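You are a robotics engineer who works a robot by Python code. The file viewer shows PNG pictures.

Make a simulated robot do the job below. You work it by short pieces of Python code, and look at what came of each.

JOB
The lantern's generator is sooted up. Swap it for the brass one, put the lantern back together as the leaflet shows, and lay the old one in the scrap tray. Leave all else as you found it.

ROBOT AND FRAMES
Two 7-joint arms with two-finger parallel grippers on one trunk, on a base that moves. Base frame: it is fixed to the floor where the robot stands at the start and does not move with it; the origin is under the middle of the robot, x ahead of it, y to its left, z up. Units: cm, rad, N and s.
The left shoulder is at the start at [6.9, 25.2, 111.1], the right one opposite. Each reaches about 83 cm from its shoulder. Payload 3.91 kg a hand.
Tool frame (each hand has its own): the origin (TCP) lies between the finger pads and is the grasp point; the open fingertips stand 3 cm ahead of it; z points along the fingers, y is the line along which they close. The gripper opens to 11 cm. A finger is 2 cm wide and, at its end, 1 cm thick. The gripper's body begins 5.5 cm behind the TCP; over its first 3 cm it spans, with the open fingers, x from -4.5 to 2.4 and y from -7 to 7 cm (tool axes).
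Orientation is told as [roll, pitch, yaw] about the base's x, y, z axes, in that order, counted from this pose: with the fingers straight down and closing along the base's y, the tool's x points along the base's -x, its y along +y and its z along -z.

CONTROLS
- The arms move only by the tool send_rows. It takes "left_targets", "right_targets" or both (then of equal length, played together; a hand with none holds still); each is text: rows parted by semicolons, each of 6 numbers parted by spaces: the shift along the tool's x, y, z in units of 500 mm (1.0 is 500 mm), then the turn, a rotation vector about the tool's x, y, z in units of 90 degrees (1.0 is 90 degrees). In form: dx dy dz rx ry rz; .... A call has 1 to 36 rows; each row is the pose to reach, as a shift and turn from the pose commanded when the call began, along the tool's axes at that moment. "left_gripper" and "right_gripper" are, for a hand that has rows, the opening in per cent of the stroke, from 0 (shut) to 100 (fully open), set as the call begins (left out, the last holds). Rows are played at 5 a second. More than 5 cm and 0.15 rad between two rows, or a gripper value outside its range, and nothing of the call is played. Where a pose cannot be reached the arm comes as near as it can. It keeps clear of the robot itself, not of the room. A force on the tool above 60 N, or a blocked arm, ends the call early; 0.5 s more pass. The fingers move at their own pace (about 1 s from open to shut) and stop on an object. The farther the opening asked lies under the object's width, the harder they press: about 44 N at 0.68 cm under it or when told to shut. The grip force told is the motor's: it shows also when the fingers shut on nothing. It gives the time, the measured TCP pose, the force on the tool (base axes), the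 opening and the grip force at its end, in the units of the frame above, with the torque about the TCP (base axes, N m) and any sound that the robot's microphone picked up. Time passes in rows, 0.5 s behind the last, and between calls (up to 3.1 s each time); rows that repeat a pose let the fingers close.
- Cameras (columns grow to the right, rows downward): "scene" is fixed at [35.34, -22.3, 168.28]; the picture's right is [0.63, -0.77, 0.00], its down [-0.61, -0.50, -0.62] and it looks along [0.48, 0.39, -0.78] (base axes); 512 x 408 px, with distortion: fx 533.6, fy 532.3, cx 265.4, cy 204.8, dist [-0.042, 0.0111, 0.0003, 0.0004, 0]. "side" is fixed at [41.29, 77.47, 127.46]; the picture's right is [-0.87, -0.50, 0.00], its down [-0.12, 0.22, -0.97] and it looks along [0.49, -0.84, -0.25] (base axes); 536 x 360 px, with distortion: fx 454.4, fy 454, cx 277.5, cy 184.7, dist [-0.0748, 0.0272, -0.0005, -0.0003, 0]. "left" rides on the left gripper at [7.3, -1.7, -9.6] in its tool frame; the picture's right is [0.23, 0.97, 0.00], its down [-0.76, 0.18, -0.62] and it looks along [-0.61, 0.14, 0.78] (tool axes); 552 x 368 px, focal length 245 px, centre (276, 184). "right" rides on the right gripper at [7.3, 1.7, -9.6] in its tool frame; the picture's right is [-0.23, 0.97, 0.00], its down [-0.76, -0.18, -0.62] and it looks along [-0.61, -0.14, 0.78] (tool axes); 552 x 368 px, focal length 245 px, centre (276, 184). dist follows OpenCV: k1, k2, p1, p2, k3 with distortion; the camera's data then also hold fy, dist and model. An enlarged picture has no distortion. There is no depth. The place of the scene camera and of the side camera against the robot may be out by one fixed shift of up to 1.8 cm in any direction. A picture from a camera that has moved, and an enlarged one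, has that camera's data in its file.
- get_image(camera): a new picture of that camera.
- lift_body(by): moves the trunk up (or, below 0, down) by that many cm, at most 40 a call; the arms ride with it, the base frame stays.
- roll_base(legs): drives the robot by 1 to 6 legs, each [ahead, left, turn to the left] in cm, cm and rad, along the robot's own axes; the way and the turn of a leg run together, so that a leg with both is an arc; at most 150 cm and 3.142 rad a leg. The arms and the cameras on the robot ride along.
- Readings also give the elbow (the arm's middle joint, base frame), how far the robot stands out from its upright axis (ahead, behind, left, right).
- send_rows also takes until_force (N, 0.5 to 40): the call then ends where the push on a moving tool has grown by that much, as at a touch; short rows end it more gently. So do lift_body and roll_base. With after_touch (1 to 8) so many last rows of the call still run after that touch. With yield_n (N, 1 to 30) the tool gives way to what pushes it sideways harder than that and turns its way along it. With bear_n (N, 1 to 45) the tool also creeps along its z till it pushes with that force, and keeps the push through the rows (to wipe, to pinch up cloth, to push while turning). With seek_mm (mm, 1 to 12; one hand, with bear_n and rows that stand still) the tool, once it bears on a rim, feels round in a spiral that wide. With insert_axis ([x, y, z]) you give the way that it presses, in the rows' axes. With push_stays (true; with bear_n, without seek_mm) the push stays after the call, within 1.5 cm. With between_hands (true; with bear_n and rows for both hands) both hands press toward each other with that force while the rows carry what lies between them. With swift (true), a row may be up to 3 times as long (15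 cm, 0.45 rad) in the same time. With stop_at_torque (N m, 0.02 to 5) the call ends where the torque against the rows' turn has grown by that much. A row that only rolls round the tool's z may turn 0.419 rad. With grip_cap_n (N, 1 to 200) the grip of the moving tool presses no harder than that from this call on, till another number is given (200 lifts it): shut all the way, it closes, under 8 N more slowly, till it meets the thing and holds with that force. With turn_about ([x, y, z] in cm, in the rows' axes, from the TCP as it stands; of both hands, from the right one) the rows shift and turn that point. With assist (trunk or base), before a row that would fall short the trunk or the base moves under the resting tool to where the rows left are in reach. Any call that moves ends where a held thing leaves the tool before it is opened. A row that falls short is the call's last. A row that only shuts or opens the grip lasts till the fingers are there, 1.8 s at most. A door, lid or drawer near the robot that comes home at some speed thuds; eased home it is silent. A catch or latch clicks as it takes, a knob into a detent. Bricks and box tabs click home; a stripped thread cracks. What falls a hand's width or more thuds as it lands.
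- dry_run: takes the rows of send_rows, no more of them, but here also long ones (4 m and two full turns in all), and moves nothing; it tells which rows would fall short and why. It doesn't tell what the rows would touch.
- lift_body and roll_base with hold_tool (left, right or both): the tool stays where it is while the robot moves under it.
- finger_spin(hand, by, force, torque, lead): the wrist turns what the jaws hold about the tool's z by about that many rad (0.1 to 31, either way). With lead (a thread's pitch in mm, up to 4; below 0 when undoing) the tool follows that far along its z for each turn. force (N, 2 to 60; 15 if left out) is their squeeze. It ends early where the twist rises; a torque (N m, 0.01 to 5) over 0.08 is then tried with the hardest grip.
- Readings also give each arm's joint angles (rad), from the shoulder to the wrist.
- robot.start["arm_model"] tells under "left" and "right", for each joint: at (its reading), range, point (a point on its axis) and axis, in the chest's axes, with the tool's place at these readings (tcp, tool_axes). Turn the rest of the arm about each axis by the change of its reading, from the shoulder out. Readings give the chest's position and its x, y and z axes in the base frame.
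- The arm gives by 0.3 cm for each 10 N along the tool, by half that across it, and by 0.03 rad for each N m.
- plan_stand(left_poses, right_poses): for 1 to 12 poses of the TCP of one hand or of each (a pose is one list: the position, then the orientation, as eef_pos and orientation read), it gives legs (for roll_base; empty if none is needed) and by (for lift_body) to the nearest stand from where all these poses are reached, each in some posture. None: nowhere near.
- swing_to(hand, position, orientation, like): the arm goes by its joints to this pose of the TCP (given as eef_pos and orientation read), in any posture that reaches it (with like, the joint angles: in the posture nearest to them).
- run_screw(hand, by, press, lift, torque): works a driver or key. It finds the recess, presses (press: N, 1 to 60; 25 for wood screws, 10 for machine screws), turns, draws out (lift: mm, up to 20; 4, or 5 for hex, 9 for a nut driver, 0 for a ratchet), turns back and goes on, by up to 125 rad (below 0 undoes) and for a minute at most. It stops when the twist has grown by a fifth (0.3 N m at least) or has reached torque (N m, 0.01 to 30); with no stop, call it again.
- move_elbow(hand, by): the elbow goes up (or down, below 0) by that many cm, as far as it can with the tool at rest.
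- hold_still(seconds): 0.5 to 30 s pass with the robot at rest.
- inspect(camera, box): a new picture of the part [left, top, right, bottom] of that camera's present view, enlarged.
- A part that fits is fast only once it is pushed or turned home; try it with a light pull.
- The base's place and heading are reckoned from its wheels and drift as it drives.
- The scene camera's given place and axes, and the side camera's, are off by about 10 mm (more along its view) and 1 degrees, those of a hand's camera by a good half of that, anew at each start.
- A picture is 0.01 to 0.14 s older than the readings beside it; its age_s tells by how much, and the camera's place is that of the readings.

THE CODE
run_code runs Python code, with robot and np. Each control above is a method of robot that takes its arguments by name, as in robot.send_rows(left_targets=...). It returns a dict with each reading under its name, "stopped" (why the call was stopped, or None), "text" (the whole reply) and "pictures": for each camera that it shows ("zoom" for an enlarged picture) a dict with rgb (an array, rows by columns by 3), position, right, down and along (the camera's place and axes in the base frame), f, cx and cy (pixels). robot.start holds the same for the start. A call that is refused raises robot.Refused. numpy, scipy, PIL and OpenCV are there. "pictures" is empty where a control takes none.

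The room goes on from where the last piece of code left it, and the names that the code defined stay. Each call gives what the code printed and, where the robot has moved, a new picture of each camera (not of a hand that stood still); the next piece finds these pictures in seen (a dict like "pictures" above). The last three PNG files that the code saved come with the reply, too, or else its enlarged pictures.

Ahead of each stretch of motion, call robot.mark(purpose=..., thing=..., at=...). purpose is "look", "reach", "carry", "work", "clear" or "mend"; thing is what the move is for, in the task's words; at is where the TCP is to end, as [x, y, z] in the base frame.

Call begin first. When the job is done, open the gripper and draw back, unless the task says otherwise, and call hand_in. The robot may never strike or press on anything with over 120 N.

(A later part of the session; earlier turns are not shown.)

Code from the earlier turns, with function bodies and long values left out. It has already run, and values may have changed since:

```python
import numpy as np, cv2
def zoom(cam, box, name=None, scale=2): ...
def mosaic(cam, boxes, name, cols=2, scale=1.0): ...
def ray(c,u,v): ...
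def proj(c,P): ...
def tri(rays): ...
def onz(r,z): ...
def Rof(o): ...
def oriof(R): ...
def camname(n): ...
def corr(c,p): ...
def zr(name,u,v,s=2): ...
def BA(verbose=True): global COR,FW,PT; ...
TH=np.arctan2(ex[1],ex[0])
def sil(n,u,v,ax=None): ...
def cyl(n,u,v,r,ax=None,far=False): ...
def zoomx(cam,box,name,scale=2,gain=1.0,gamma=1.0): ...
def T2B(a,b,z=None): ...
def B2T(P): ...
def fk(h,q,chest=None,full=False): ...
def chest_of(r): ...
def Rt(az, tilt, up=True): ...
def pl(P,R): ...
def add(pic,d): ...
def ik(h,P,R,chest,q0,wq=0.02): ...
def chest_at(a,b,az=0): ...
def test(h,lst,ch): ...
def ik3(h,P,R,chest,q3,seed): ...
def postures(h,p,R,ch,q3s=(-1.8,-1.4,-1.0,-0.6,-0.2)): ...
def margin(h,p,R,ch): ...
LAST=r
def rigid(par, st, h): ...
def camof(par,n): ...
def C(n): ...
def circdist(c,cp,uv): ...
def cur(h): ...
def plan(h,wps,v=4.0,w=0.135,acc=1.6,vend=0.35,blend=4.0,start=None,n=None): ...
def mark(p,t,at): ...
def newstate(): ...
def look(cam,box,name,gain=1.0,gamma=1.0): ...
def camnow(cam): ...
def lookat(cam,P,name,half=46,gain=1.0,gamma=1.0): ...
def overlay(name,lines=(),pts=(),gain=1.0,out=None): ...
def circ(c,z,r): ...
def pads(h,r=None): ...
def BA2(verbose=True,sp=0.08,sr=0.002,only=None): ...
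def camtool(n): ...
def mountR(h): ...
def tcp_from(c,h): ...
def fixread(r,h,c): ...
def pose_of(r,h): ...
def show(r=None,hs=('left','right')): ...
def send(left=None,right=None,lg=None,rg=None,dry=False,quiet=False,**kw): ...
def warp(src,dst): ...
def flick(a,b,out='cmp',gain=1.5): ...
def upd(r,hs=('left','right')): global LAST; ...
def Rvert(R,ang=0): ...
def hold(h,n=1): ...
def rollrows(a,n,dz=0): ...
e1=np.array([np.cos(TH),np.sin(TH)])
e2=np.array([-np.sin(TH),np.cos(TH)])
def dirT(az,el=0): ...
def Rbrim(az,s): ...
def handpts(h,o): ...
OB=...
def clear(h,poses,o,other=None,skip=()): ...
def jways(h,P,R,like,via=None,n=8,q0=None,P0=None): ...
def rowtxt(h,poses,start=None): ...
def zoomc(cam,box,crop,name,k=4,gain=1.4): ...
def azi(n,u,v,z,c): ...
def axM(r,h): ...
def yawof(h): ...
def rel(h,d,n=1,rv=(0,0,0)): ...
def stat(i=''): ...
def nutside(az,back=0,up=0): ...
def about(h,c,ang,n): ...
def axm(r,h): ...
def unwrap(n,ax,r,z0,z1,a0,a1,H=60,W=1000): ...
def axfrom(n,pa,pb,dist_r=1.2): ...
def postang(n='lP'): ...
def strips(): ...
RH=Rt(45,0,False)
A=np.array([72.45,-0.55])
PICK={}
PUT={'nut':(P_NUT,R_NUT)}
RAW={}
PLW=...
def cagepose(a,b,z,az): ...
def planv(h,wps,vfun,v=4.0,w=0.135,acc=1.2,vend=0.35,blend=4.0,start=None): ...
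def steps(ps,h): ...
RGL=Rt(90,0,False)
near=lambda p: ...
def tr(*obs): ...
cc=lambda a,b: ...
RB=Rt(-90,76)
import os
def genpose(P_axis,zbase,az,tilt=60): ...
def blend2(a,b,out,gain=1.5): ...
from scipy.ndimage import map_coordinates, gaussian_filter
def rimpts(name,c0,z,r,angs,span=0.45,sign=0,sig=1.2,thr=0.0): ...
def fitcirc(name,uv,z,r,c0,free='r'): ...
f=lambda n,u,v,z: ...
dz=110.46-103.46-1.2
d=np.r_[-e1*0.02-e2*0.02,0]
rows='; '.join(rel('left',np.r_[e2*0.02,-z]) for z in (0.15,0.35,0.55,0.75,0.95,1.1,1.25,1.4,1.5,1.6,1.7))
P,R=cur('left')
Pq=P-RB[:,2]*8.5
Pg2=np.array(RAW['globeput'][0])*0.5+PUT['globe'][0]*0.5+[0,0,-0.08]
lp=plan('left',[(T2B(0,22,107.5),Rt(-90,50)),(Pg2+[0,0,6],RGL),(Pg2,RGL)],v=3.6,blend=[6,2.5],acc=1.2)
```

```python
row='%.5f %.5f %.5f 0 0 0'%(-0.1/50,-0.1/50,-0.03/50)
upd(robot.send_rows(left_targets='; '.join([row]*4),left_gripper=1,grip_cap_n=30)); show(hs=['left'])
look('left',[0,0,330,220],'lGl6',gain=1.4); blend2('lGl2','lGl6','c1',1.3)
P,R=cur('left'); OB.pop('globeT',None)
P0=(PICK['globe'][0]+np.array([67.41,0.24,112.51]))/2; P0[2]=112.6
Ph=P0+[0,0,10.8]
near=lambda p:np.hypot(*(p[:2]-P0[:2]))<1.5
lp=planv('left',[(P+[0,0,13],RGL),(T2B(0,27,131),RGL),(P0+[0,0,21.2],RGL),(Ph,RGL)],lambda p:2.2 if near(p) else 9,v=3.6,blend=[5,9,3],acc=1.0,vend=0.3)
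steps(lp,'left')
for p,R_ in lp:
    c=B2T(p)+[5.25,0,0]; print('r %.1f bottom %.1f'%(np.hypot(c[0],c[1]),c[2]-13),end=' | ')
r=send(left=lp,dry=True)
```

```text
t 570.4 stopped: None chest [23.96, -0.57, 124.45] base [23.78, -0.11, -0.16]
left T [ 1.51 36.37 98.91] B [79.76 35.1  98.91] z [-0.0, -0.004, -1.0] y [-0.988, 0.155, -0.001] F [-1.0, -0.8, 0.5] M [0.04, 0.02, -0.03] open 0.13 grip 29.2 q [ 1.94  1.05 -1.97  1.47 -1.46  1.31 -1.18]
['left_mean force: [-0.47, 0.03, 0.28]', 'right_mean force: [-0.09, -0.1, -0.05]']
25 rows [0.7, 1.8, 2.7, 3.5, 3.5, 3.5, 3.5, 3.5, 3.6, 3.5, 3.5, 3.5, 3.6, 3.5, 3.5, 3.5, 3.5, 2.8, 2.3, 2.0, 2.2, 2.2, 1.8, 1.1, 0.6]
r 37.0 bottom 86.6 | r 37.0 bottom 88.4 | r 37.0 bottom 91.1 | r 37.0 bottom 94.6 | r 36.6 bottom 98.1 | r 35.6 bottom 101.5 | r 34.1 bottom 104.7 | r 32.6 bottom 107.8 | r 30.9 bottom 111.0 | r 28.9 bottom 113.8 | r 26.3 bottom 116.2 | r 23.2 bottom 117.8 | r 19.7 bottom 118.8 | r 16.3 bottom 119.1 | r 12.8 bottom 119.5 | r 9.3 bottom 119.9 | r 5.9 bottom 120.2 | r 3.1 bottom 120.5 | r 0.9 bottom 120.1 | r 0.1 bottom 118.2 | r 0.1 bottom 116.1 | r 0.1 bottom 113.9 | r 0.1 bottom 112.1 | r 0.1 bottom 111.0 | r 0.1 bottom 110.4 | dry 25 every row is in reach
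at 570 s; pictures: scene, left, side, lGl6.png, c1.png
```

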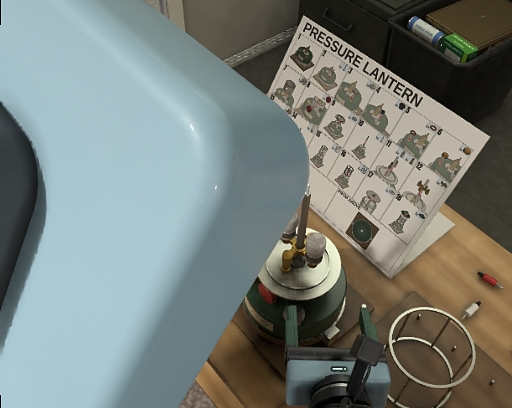

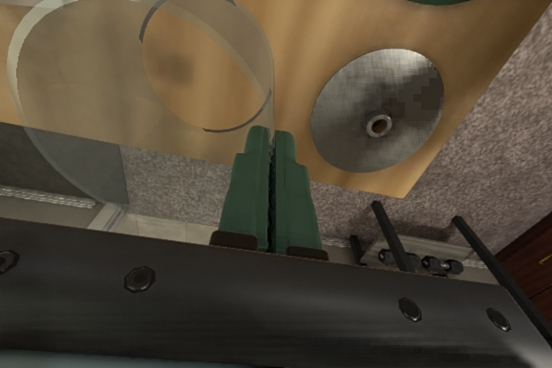

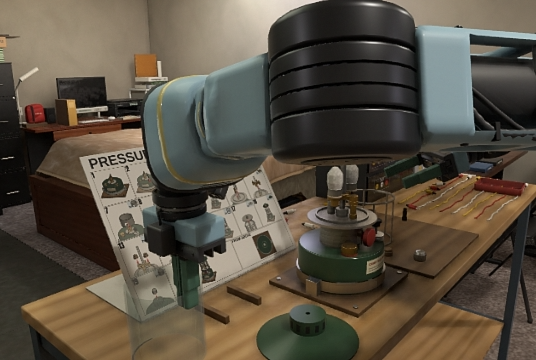

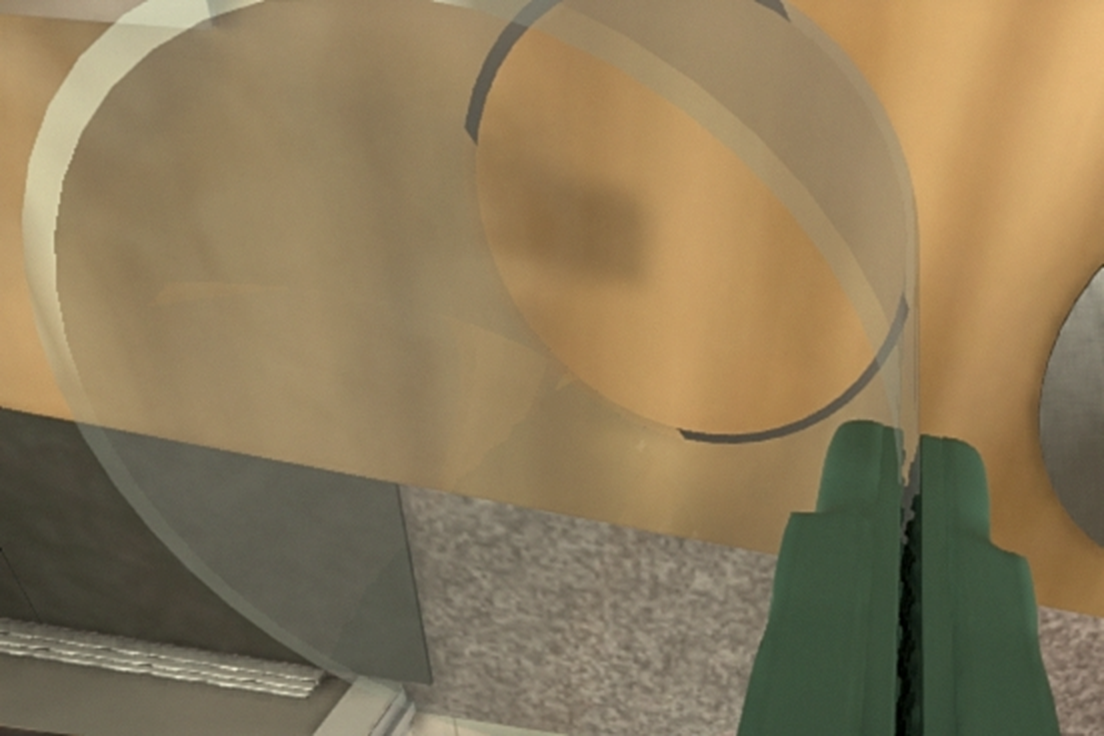

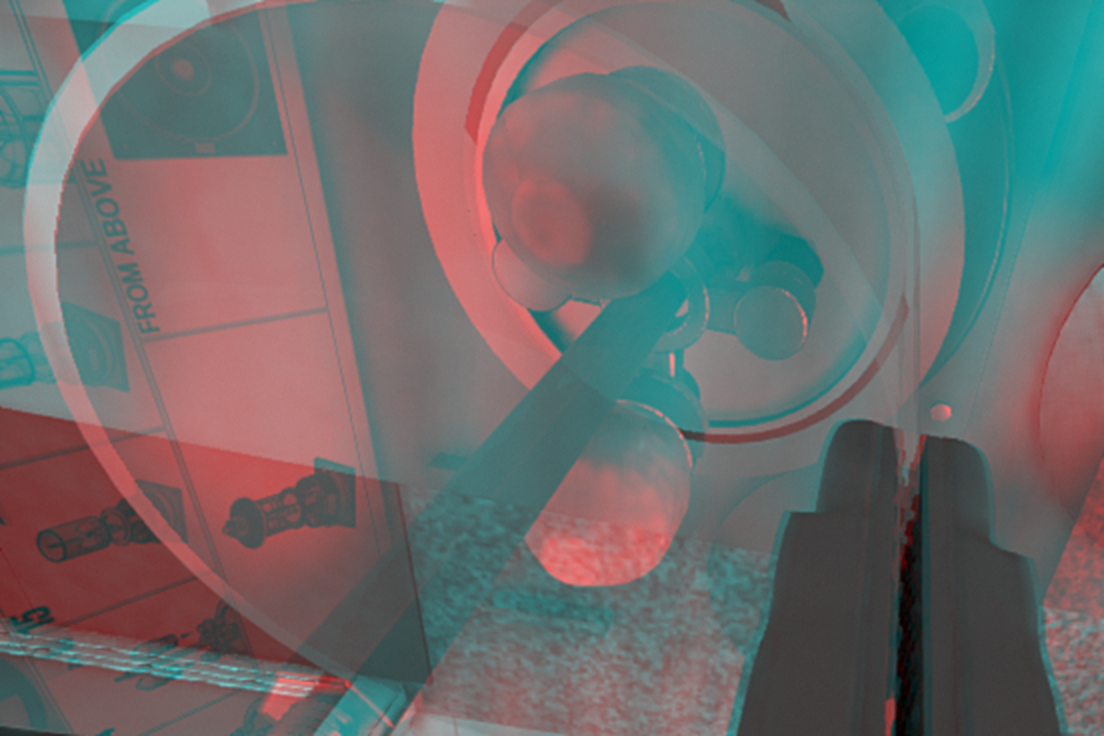

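```python
lp=planv('left',[(P+[0,0,13],RGL),(T2B(0,27,131),RGL),(P0+[0,0,21.2],RGL),(P0+[0,0,2.0],RGL)],lambda p:(2.2 if p[2]>123.5 else 1.5) if near(p) else 9,v=3.6,blend=[5,9,3],acc=1.0,vend=0.3)
steps(lp,'left')
mark('carry','glass globe',P0)
send(left=lp); print(LAST['left_eef_pos'],LAST['left_orientation'])
look('side',[295,135,395,235],'sdGl7',gain=1.5)
look('left',[0,0,330,220],'lGl7',gain=1.4)
lookat('right',np.r_[A,100.5],'rGl7',half=80,gain=1.5)
blend2('sdGl3','sdGl7','c1',1.6); blend2('lGl3','lGl7','c2',1.3); os.utime('rGl7.png')
```

```text
30 rows [0.8, 1.8, 2.8, 3.5, 3.6, 3.7, 3.5, 3.7, 3.6, 3.6, 3.6, 3.6, 3.6, 3.5, 3.7, 3.7, 3.2, 2.6, 2.1, 2.2, 2.2, 2.2, 2.0, 1.5, 1.5, 1.6, 1.5, 1.5, 1.2, 0.5]
t 576.7 stopped: None chest [23.98, -0.55, 124.45] base [23.78, -0.1, -0.16]
left T [ -5.01   0.13 114.7 ] B [ 67.53   0.36 114.7 ] z [-0.005, 0.0, -1.0] y [-0.987, 0.163, 0.005] F [-0.4, -0.1, -2.4] M [0.02, 0.08, 0.01] open 0.13 grip 28.8 q [ 2.24  0.42 -1.85  1.76 -1.17  1.42 -0.33]
[67.535, 0.36, 114.704] [0.006, 0.002, 1.404]
at 577 s; pictures: scene, left, side, c1.png, c2.png, rGl7.png
```

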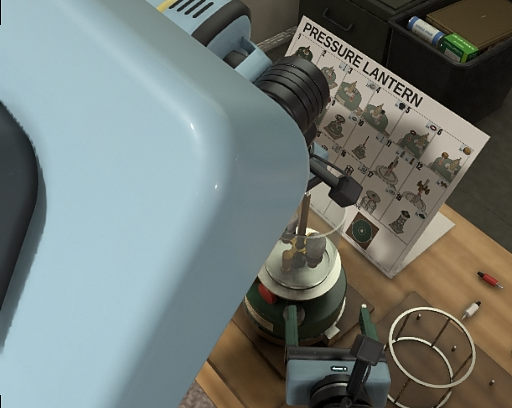

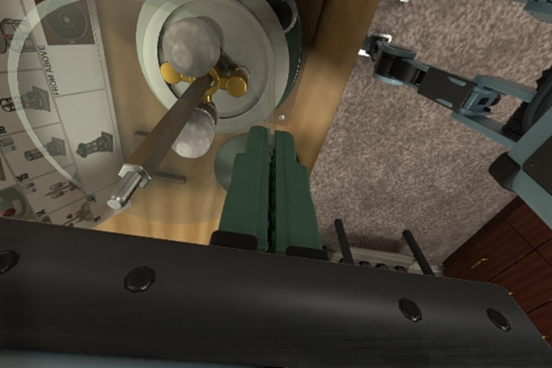

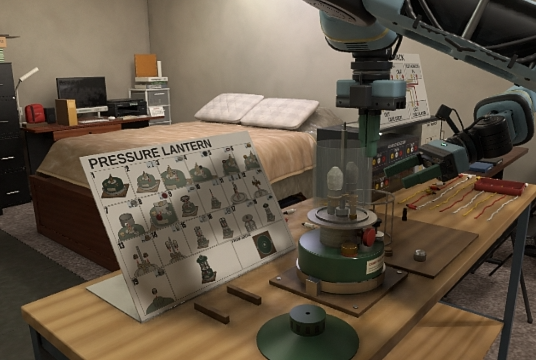

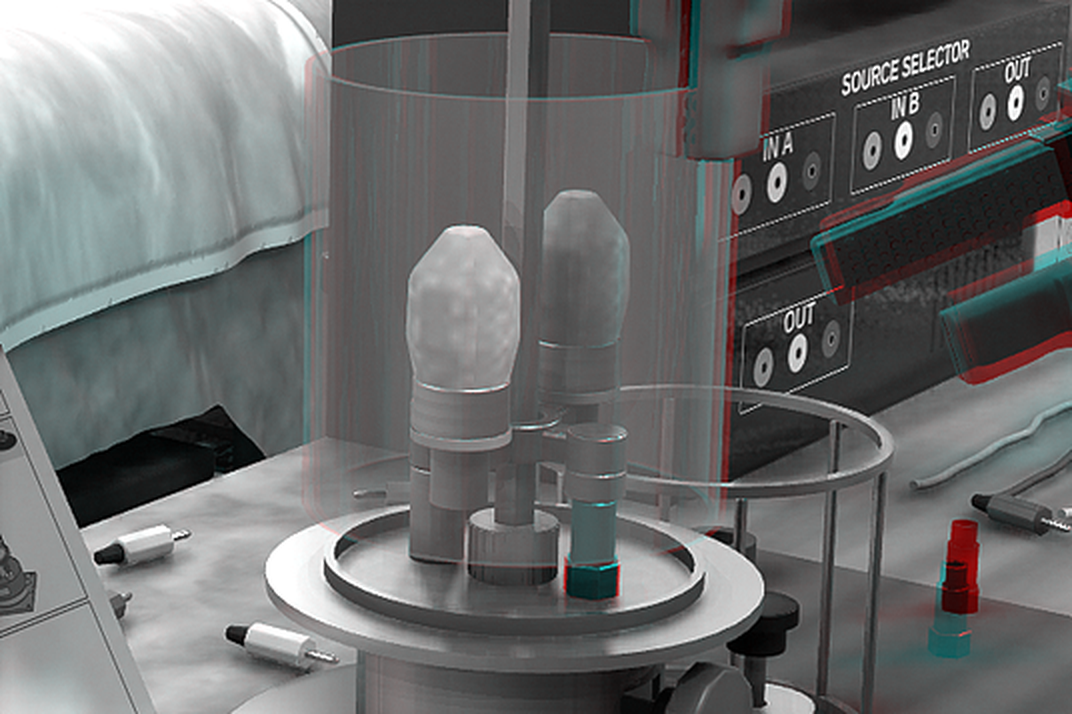

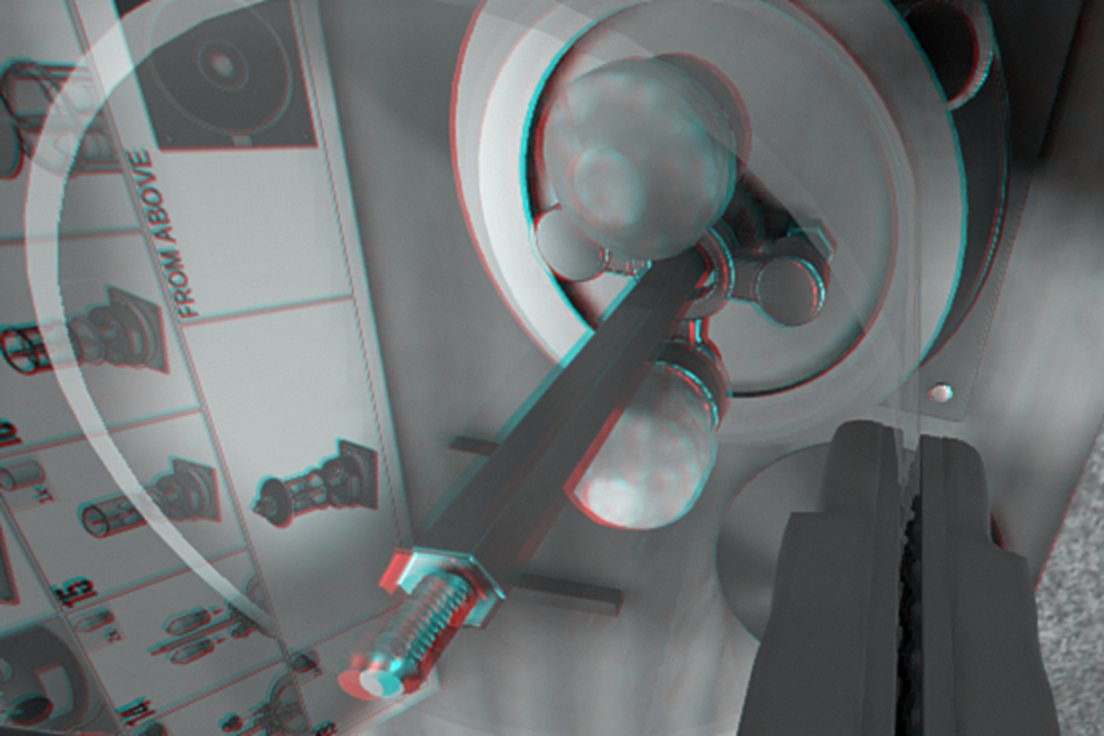

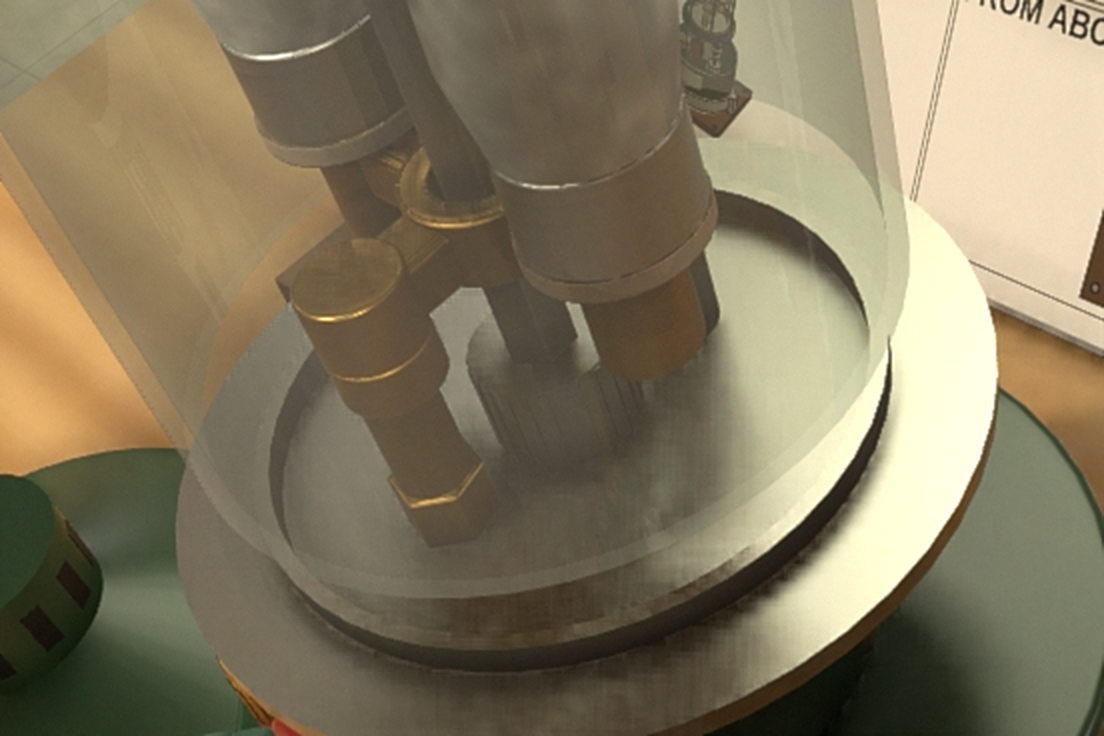

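```python
def siledge(name,c0,r,zs,side,span=0.4,sig=1.0):
    """lateral offset (cm, + right in view) of a vertical cylinder's outline at heights zs"""
    c=C(name); g=gaussian_filter(c['rgb'].astype(float),(sig,sig,0)); H,W=g.shape[:2]; o=np.array(c['position']); v=c0-o[:2]; D=np.linalg.norm(v); v/=D; n=np.array([v[1],-v[0]])
    al=np.arcsin(r/D); t=-v*np.sin(al)+side*n*np.cos(al); out=[]
    for z in zs:
        rr=np.linspace(r-span,r+span,81); acc=np.zeros(81); k=0
        for dz in np.linspace(-0.4,0.4,9):
            uv=proj(c,np.c_[c0[0]+t[0]*rr,c0[1]+t[1]*rr,np.full(81,z+dz)])
            if uv.min()<1 or uv[:,0].max()>W-2 or uv[:,1].max()>H-2: continue
            col=np.stack([map_coordinates(g[...,i],[uv[:,1]-0.5,uv[:,0]-0.5],order=1) for i in range(3)],1)
            acc+=np.linalg.norm(np.gradient(col,axis=0),axis=1); k+=1
        out.append(round(float(rr[np.argmax(acc)]-r),2) if k else None)
    return out,np.round(t,2)
for n,zs in [('sdGl0',[102.5,104,106,108]),('sdGl3',[102.5,104,106,108]),('sdGl7',[102.5,104,106,108]),('rGl2',[102.5,104,106]),('rGl3',[102.5,104,106]),('rGl7',[102.5,104,106])]:
    print(n,[siledge(n,A,5.45,zs,s,span=0.25) for s in(-1,1)])
    if n[0]=='r':
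        uv=rimpts(n,A,99.6,6.55,list(range(150,350,3)),sign=0,thr=0.5,span=0.2); 
        for s in (-1,1):
            c=C(n); o=np.array(c['position']); v=A-o[:2]; a0=np.degrees(np.arctan2(v[1],v[0])-TH)-s*(90+np.degrees(np.arcsin(6.55/np.linalg.norm(v))))
            uv=rimpts(n,A,99.6,6.55,[a0-6,a0-3,a0,a0+3,a0+6],span=0.25)
            print('   plate',s,[round(float(np.hypot(*(onz(zr(n,u*2,v_*2),99.6)[:2]-A))-6.55),2) for u,v_ in uv])
overlay('rGl7',[circ(A,101.7,5.45),circ(A,101.7,5.1),circ(A,99.6,6.55),circ(A,100.1,5.02)],gain=1.5,out='o1')
```

```text
sdGl0 [([0.05, 0.03, -0.01, 0.06], array([0.9 , 0.44])), ([0.08, 0.08, 0.05, 0.05], array([-0.95, -0.31]))]
sdGl3 [([0.0, 0.0, 0.01, 0.01], array([0.9 , 0.44])), ([0.09, 0.08, 0.06, 0.04], array([-0.95, -0.31]))]
sdGl7 [([0.21, 0.18, 0.19, 0.24], array([0.9 , 0.44])), ([-0.09, -0.11, -0.12, -0.14], array([-0.95, -0.31]))]
rGl2 [([0.2, 0.21, 0.21], array([-0.91,  0.4 ])), ([-0.04, -0.03, -0.04], array([ 0.6, -0.8]))]
   plate -1 [0.2, 0.16, 0.18, 0.18, 0.23]
   plate 1 [-0.06, -0.03, -0.04, -0.03, -0.06]
rGl3 [([0.21, 0.21, 0.21], array([-0.91,  0.4 ])), ([-0.03, -0.01, 0.01], array([ 0.6, -0.8]))]
   plate -1 [0.21, 0.22, 0.13, 0.22, 0.23]
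   plate 1 [-0.03, -0.06, -0.04, -0.03, -0.07]
rGl7 [([-0.09, -0.09, -0.11], array([-0.92,  0.39])), ([0.1, 0.11, None], array([ 0.61, -0.79]))]
   plate -1 [0.03, 0.23, 0.02, 0.07, 0.12]
   plate 1 [0.04, 0.01, 0.01, 0.03, 0.02]
at 577 s; pictures: o1.png
```

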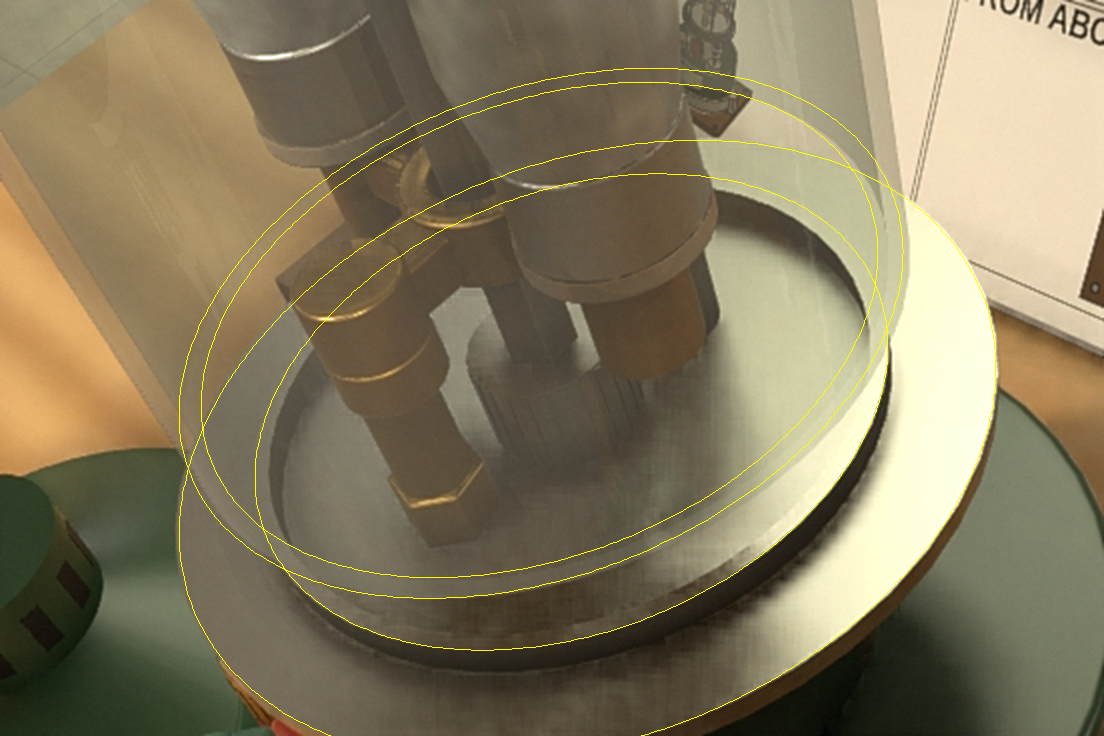

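```python
d=np.array([-0.165,-0.025,0])
zs=(0.2,0.5,0.85,1.15,1.4,1.6,1.8,2.0,2.15,2.3,2.45,2.6)
rows='; '.join(rel('left',d*min(1,k/2)+[0,0,-z]) for k,z in enumerate(zs,1))
upd(robot.send_rows(left_targets=rows,until_force=4.0)); show(hs=['left']); print(LAST['left_eef_pos'])
look('side',[295,135,435,275],'sdGl8',gain=1.5)
lookat('right',np.r_[A,100.5],'rGl8',half=80,gain=1.5)
look('side',[310,110,410,177],'sdGl9',gain=1.5)
blend2('sdGl0','sdGl8','c1',1.6); blend2('sdGl2','sdGl9','c2',1.6); os.utime('rGl8.png')
print([siledge('sdGl8',A,5.45,[101,102.5,104,106,108],s,span=0.25) for s in(-1,1)])
```

```text
t 579.4 stopped: stopped in row 11 (left hand): the force on the tool changed by as much as was asked; the commanded pose now lies on the row's line, as far along as the tool got chest [23.97, -0.56, 124.45] base [23.78, -0.11, -0.16]
left T [ -5.25  -0.02 112.8 ] B [ 67.28   0.25 112.8 ] z [-0.002, -0.001, -1.0] y [-0.986, 0.165, 0.002] F [1.1, -0.9, -1.2] M [-0.06, 0.07, 0.0] open 0.13 grip 28.5 q [ 2.22  0.42 -1.87  1.78 -1.21  1.39 -0.3 ]
["stopped in row 11 (left hand): the force on the tool changed by as much as was asked; the commanded pose now lies on the row's line, as far along as the tool got"]
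[67.275, 0.249, 112.803]
[([-0.02, 0.05, 0.03, 0.03, 0.06], array([0.9 , 0.44])), ([0.09, 0.07, 0.07, 0.05, 0.04], array([-0.95, -0.31]))]
at 579 s; pictures: scene, left, side, c1.png, c2.png, rGl8.png
```

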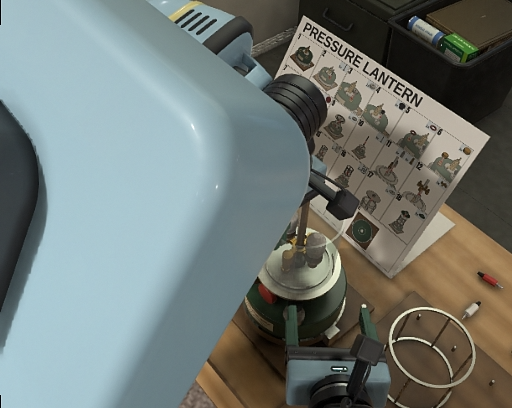

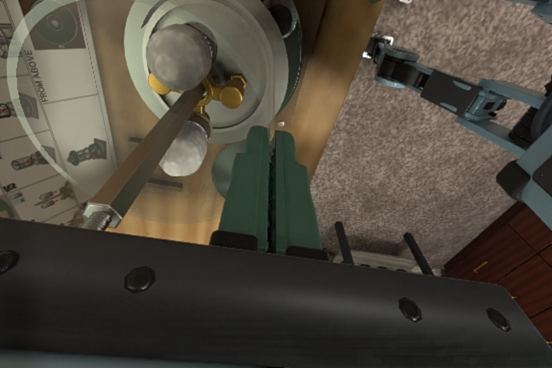

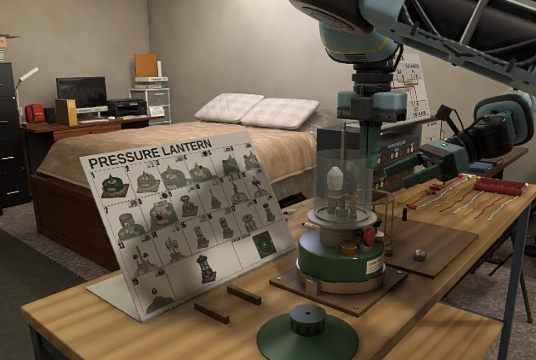

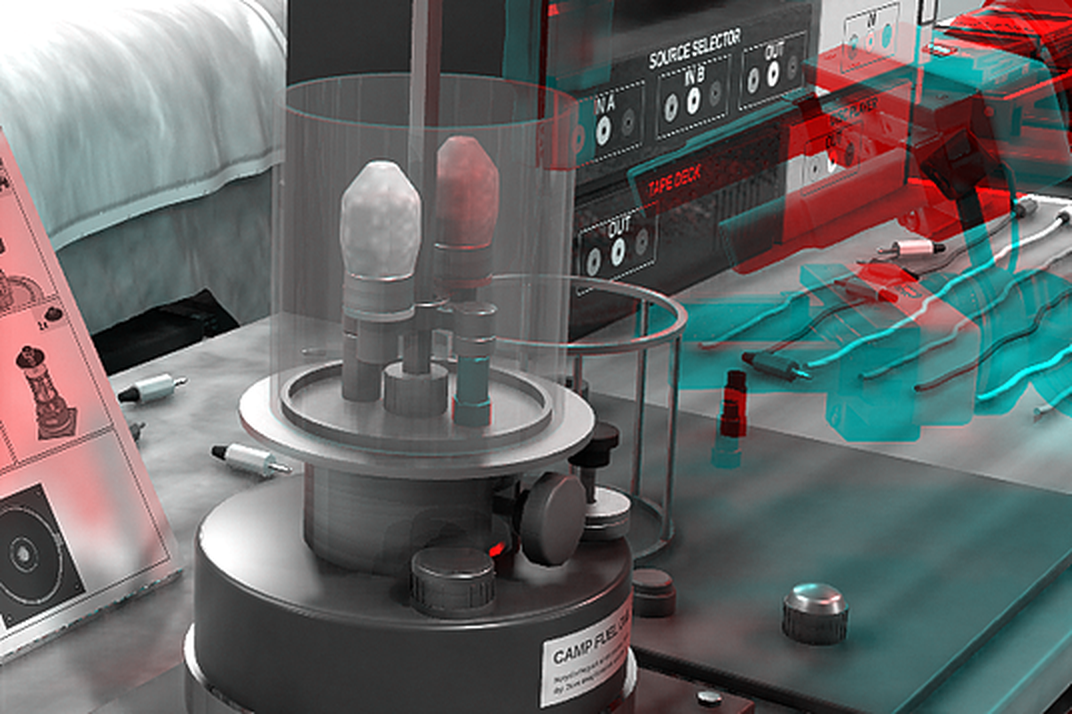

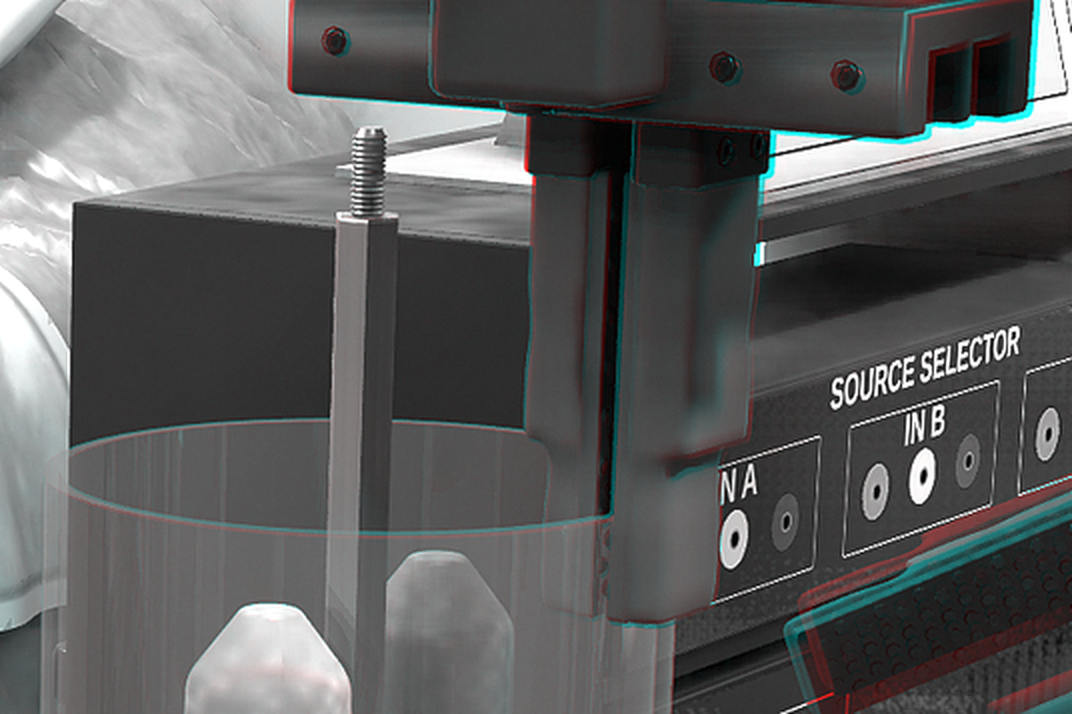

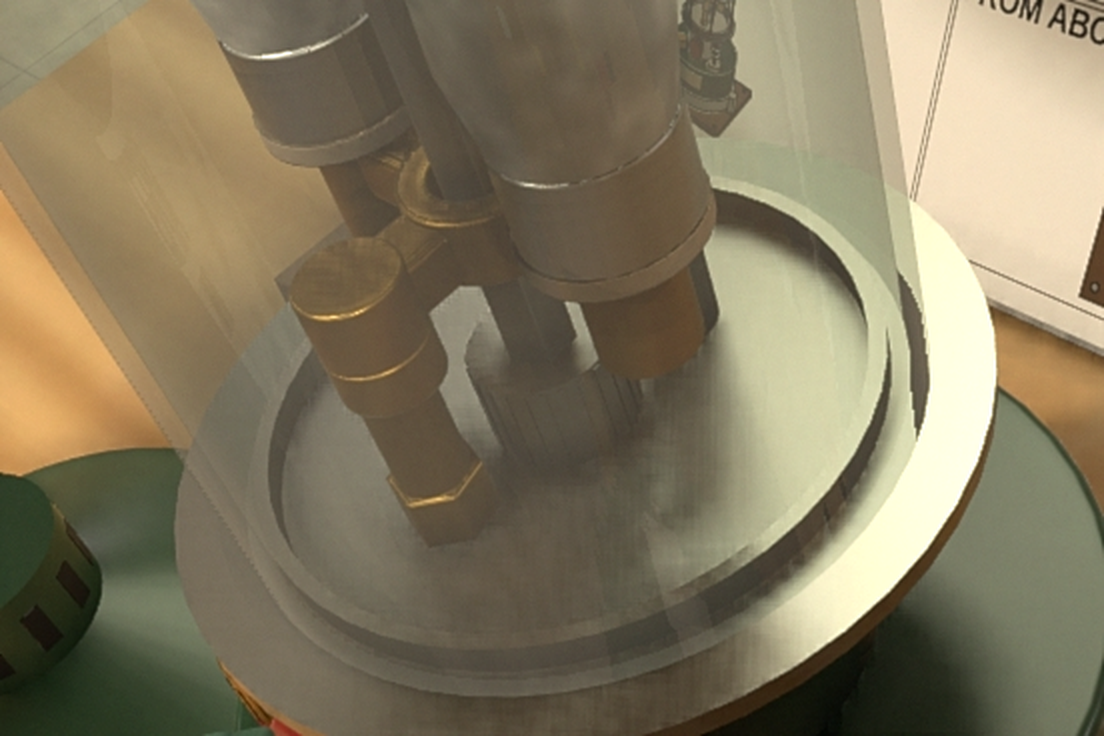

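```python
P,R=cur('left'); OB['globe']=(0,0,5.45,99.6,111.4)
P1=P+[0,0,-0.07]
lp=[(P1,R)]*3+plan('left',[(P1+[0,0,9.5],RGL),(PLW,RH)],v=3.6,acc=1.2,blend=3.5,start=(P1,R))
clear('left',lp[5:],3.8,[cur('right')])
mark('clear','glass globe',PLW)
send(left=lp,lg=35)
Pc,Rc=PUT['cage']; Rc=Rt(40,90)
rp=plan('right',[(T2B(-7.5,-21,104),Rt(44,76)),(Pc-Rc[:,2]*5.5+[0,0,0.6],Rc),(Pc,Rc)],v=3.4,acc=0.9,blend=3,vend=0.3)
clear('right',rp,8.2); steps(rp,'right')
mark('reach','cage',Pc)
send(right=rp,rg=75); print(LAST['right_eef_pos'],RAW['cageput'])
look('right',[126,40,426,240],'rCage5',gain=1.5); blend2('rCage4','rCage5','c1',1.5)
lookat('scene',T2B(6,-22,90),'scCage5',half=70,gain=1.3); blend2('scCageDn','scCage5','c2',1.3)
look('side',[295,135,435,275],'sdGl10',gain=1.5); blend2('sdGl0','sdGl10','c3',1.6)
```

```text
{'post': (1.9, 0), 'globe': (3.9, 0)}
t 583.5 stopped: None chest [23.89, -0.69, 124.29] base [23.78, -0.1, -0.16]
left T [ -3.85  21.85 123.95] B [ 72.14  21.62 123.95] z [-0.005, -0.001, -1.0] y [-0.587, 0.809, 0.002] F [-0.7, 0.9, 0.2] M [0.02, -0.02, 0.01] open 3.82 grip 0.0 q [ 2.34  0.91 -1.73  1.72 -1.2   1.79 -1.53]
{'cageT': (0.2, 12), 'old': (5.4, 12), 'table': (3.6, 12)}
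13 rows [0.7, 1.4, 2.2, 2.9, 3.1, 3.1, 3.1, 2.7, 1.5, 1.5, 1.4, 1.0, 0.5]
t 586.4 stopped: None chest [23.87, -0.5, 124.39] base [23.78, -0.11, -0.16]
right T [  0.09 -26.85  95.83] B [ 68.26 -27.09  95.83] z [0.859, 0.511, 0.003] y [0.511, -0.859, -0.003] F [0.5, 0.4, 0.4] M [-0.01, 0.02, 0.0] open 8.24 grip 0.0 q [ 1.08  1.02 -1.59  1.87 -1.57 -0.55 -0.52]
[68.26, -27.086, 95.831] ([68.396, -27.119, 95.792], [-2.778, 1.567, 0.902])
at 586 s; pictures: scene, right, left, side, c2.png, sdGl10.png, c3.png
```

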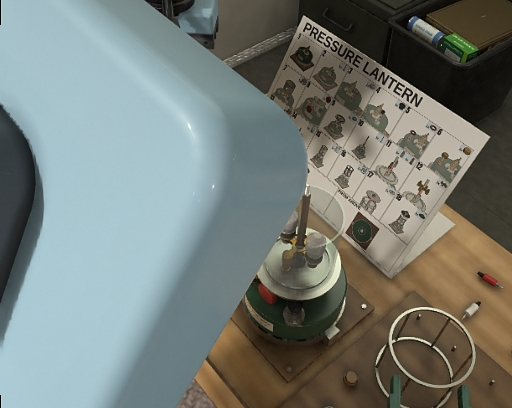

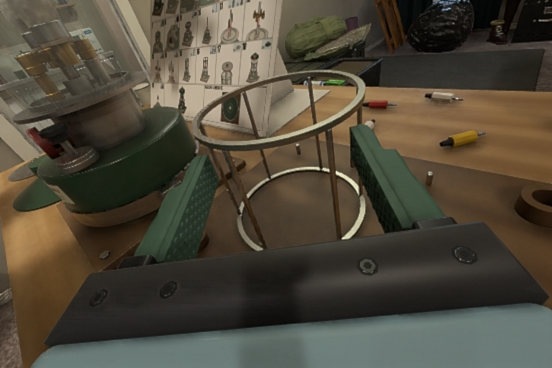

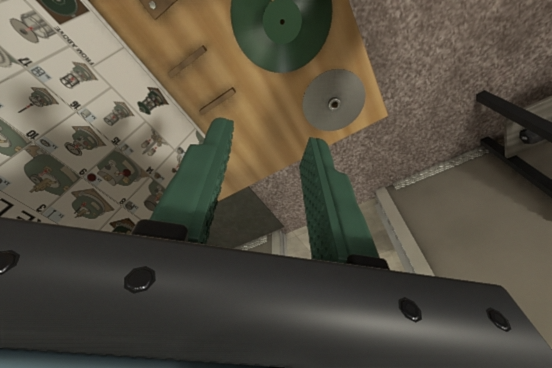

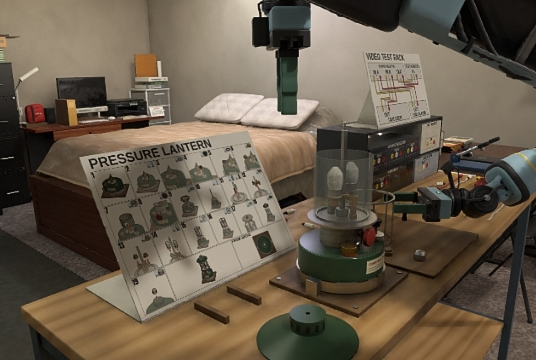

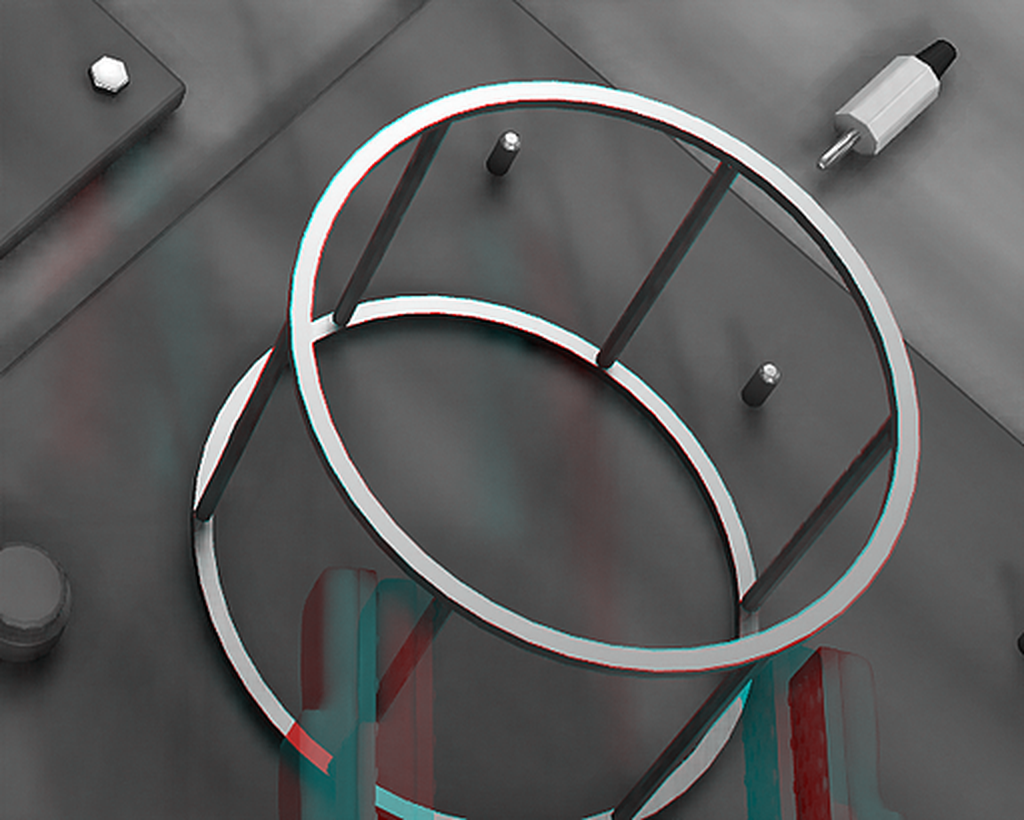

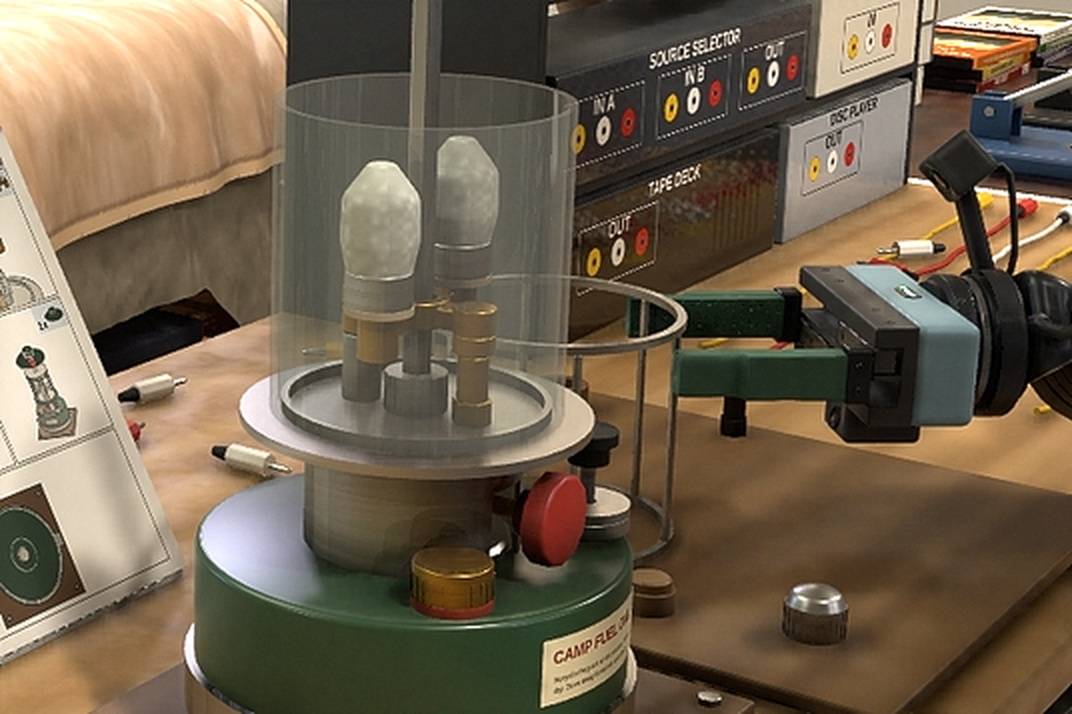

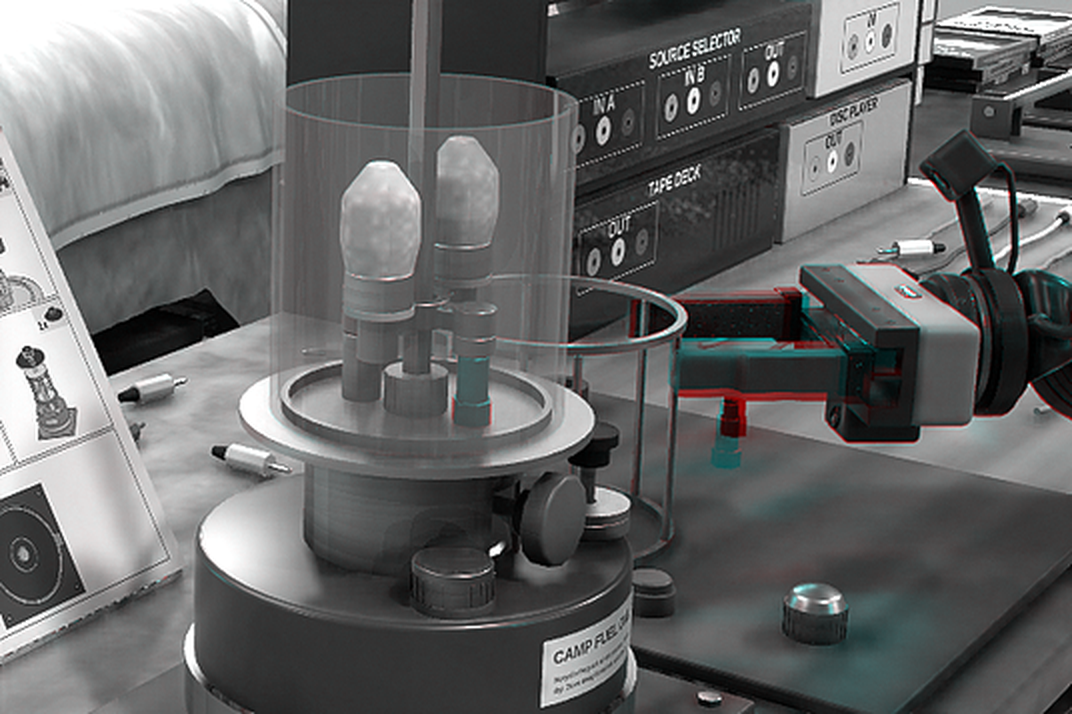

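```python
look('side',[310,110,410,177],'sdGl11',gain=1.5); blend2('sdGl1','sdGl11','c2',1.8)
look('side',[295,135,395,235],'sdGl12',gain=1.5); blend2('sdCage0','sdGl12','c3',1.6)
blend2('rCage4','rCage5','c1',1.5); os.utime('c2.png'); os.utime('c3.png')
```

```text
at 586 s; pictures: c1.png, c2.png, c3.png
```

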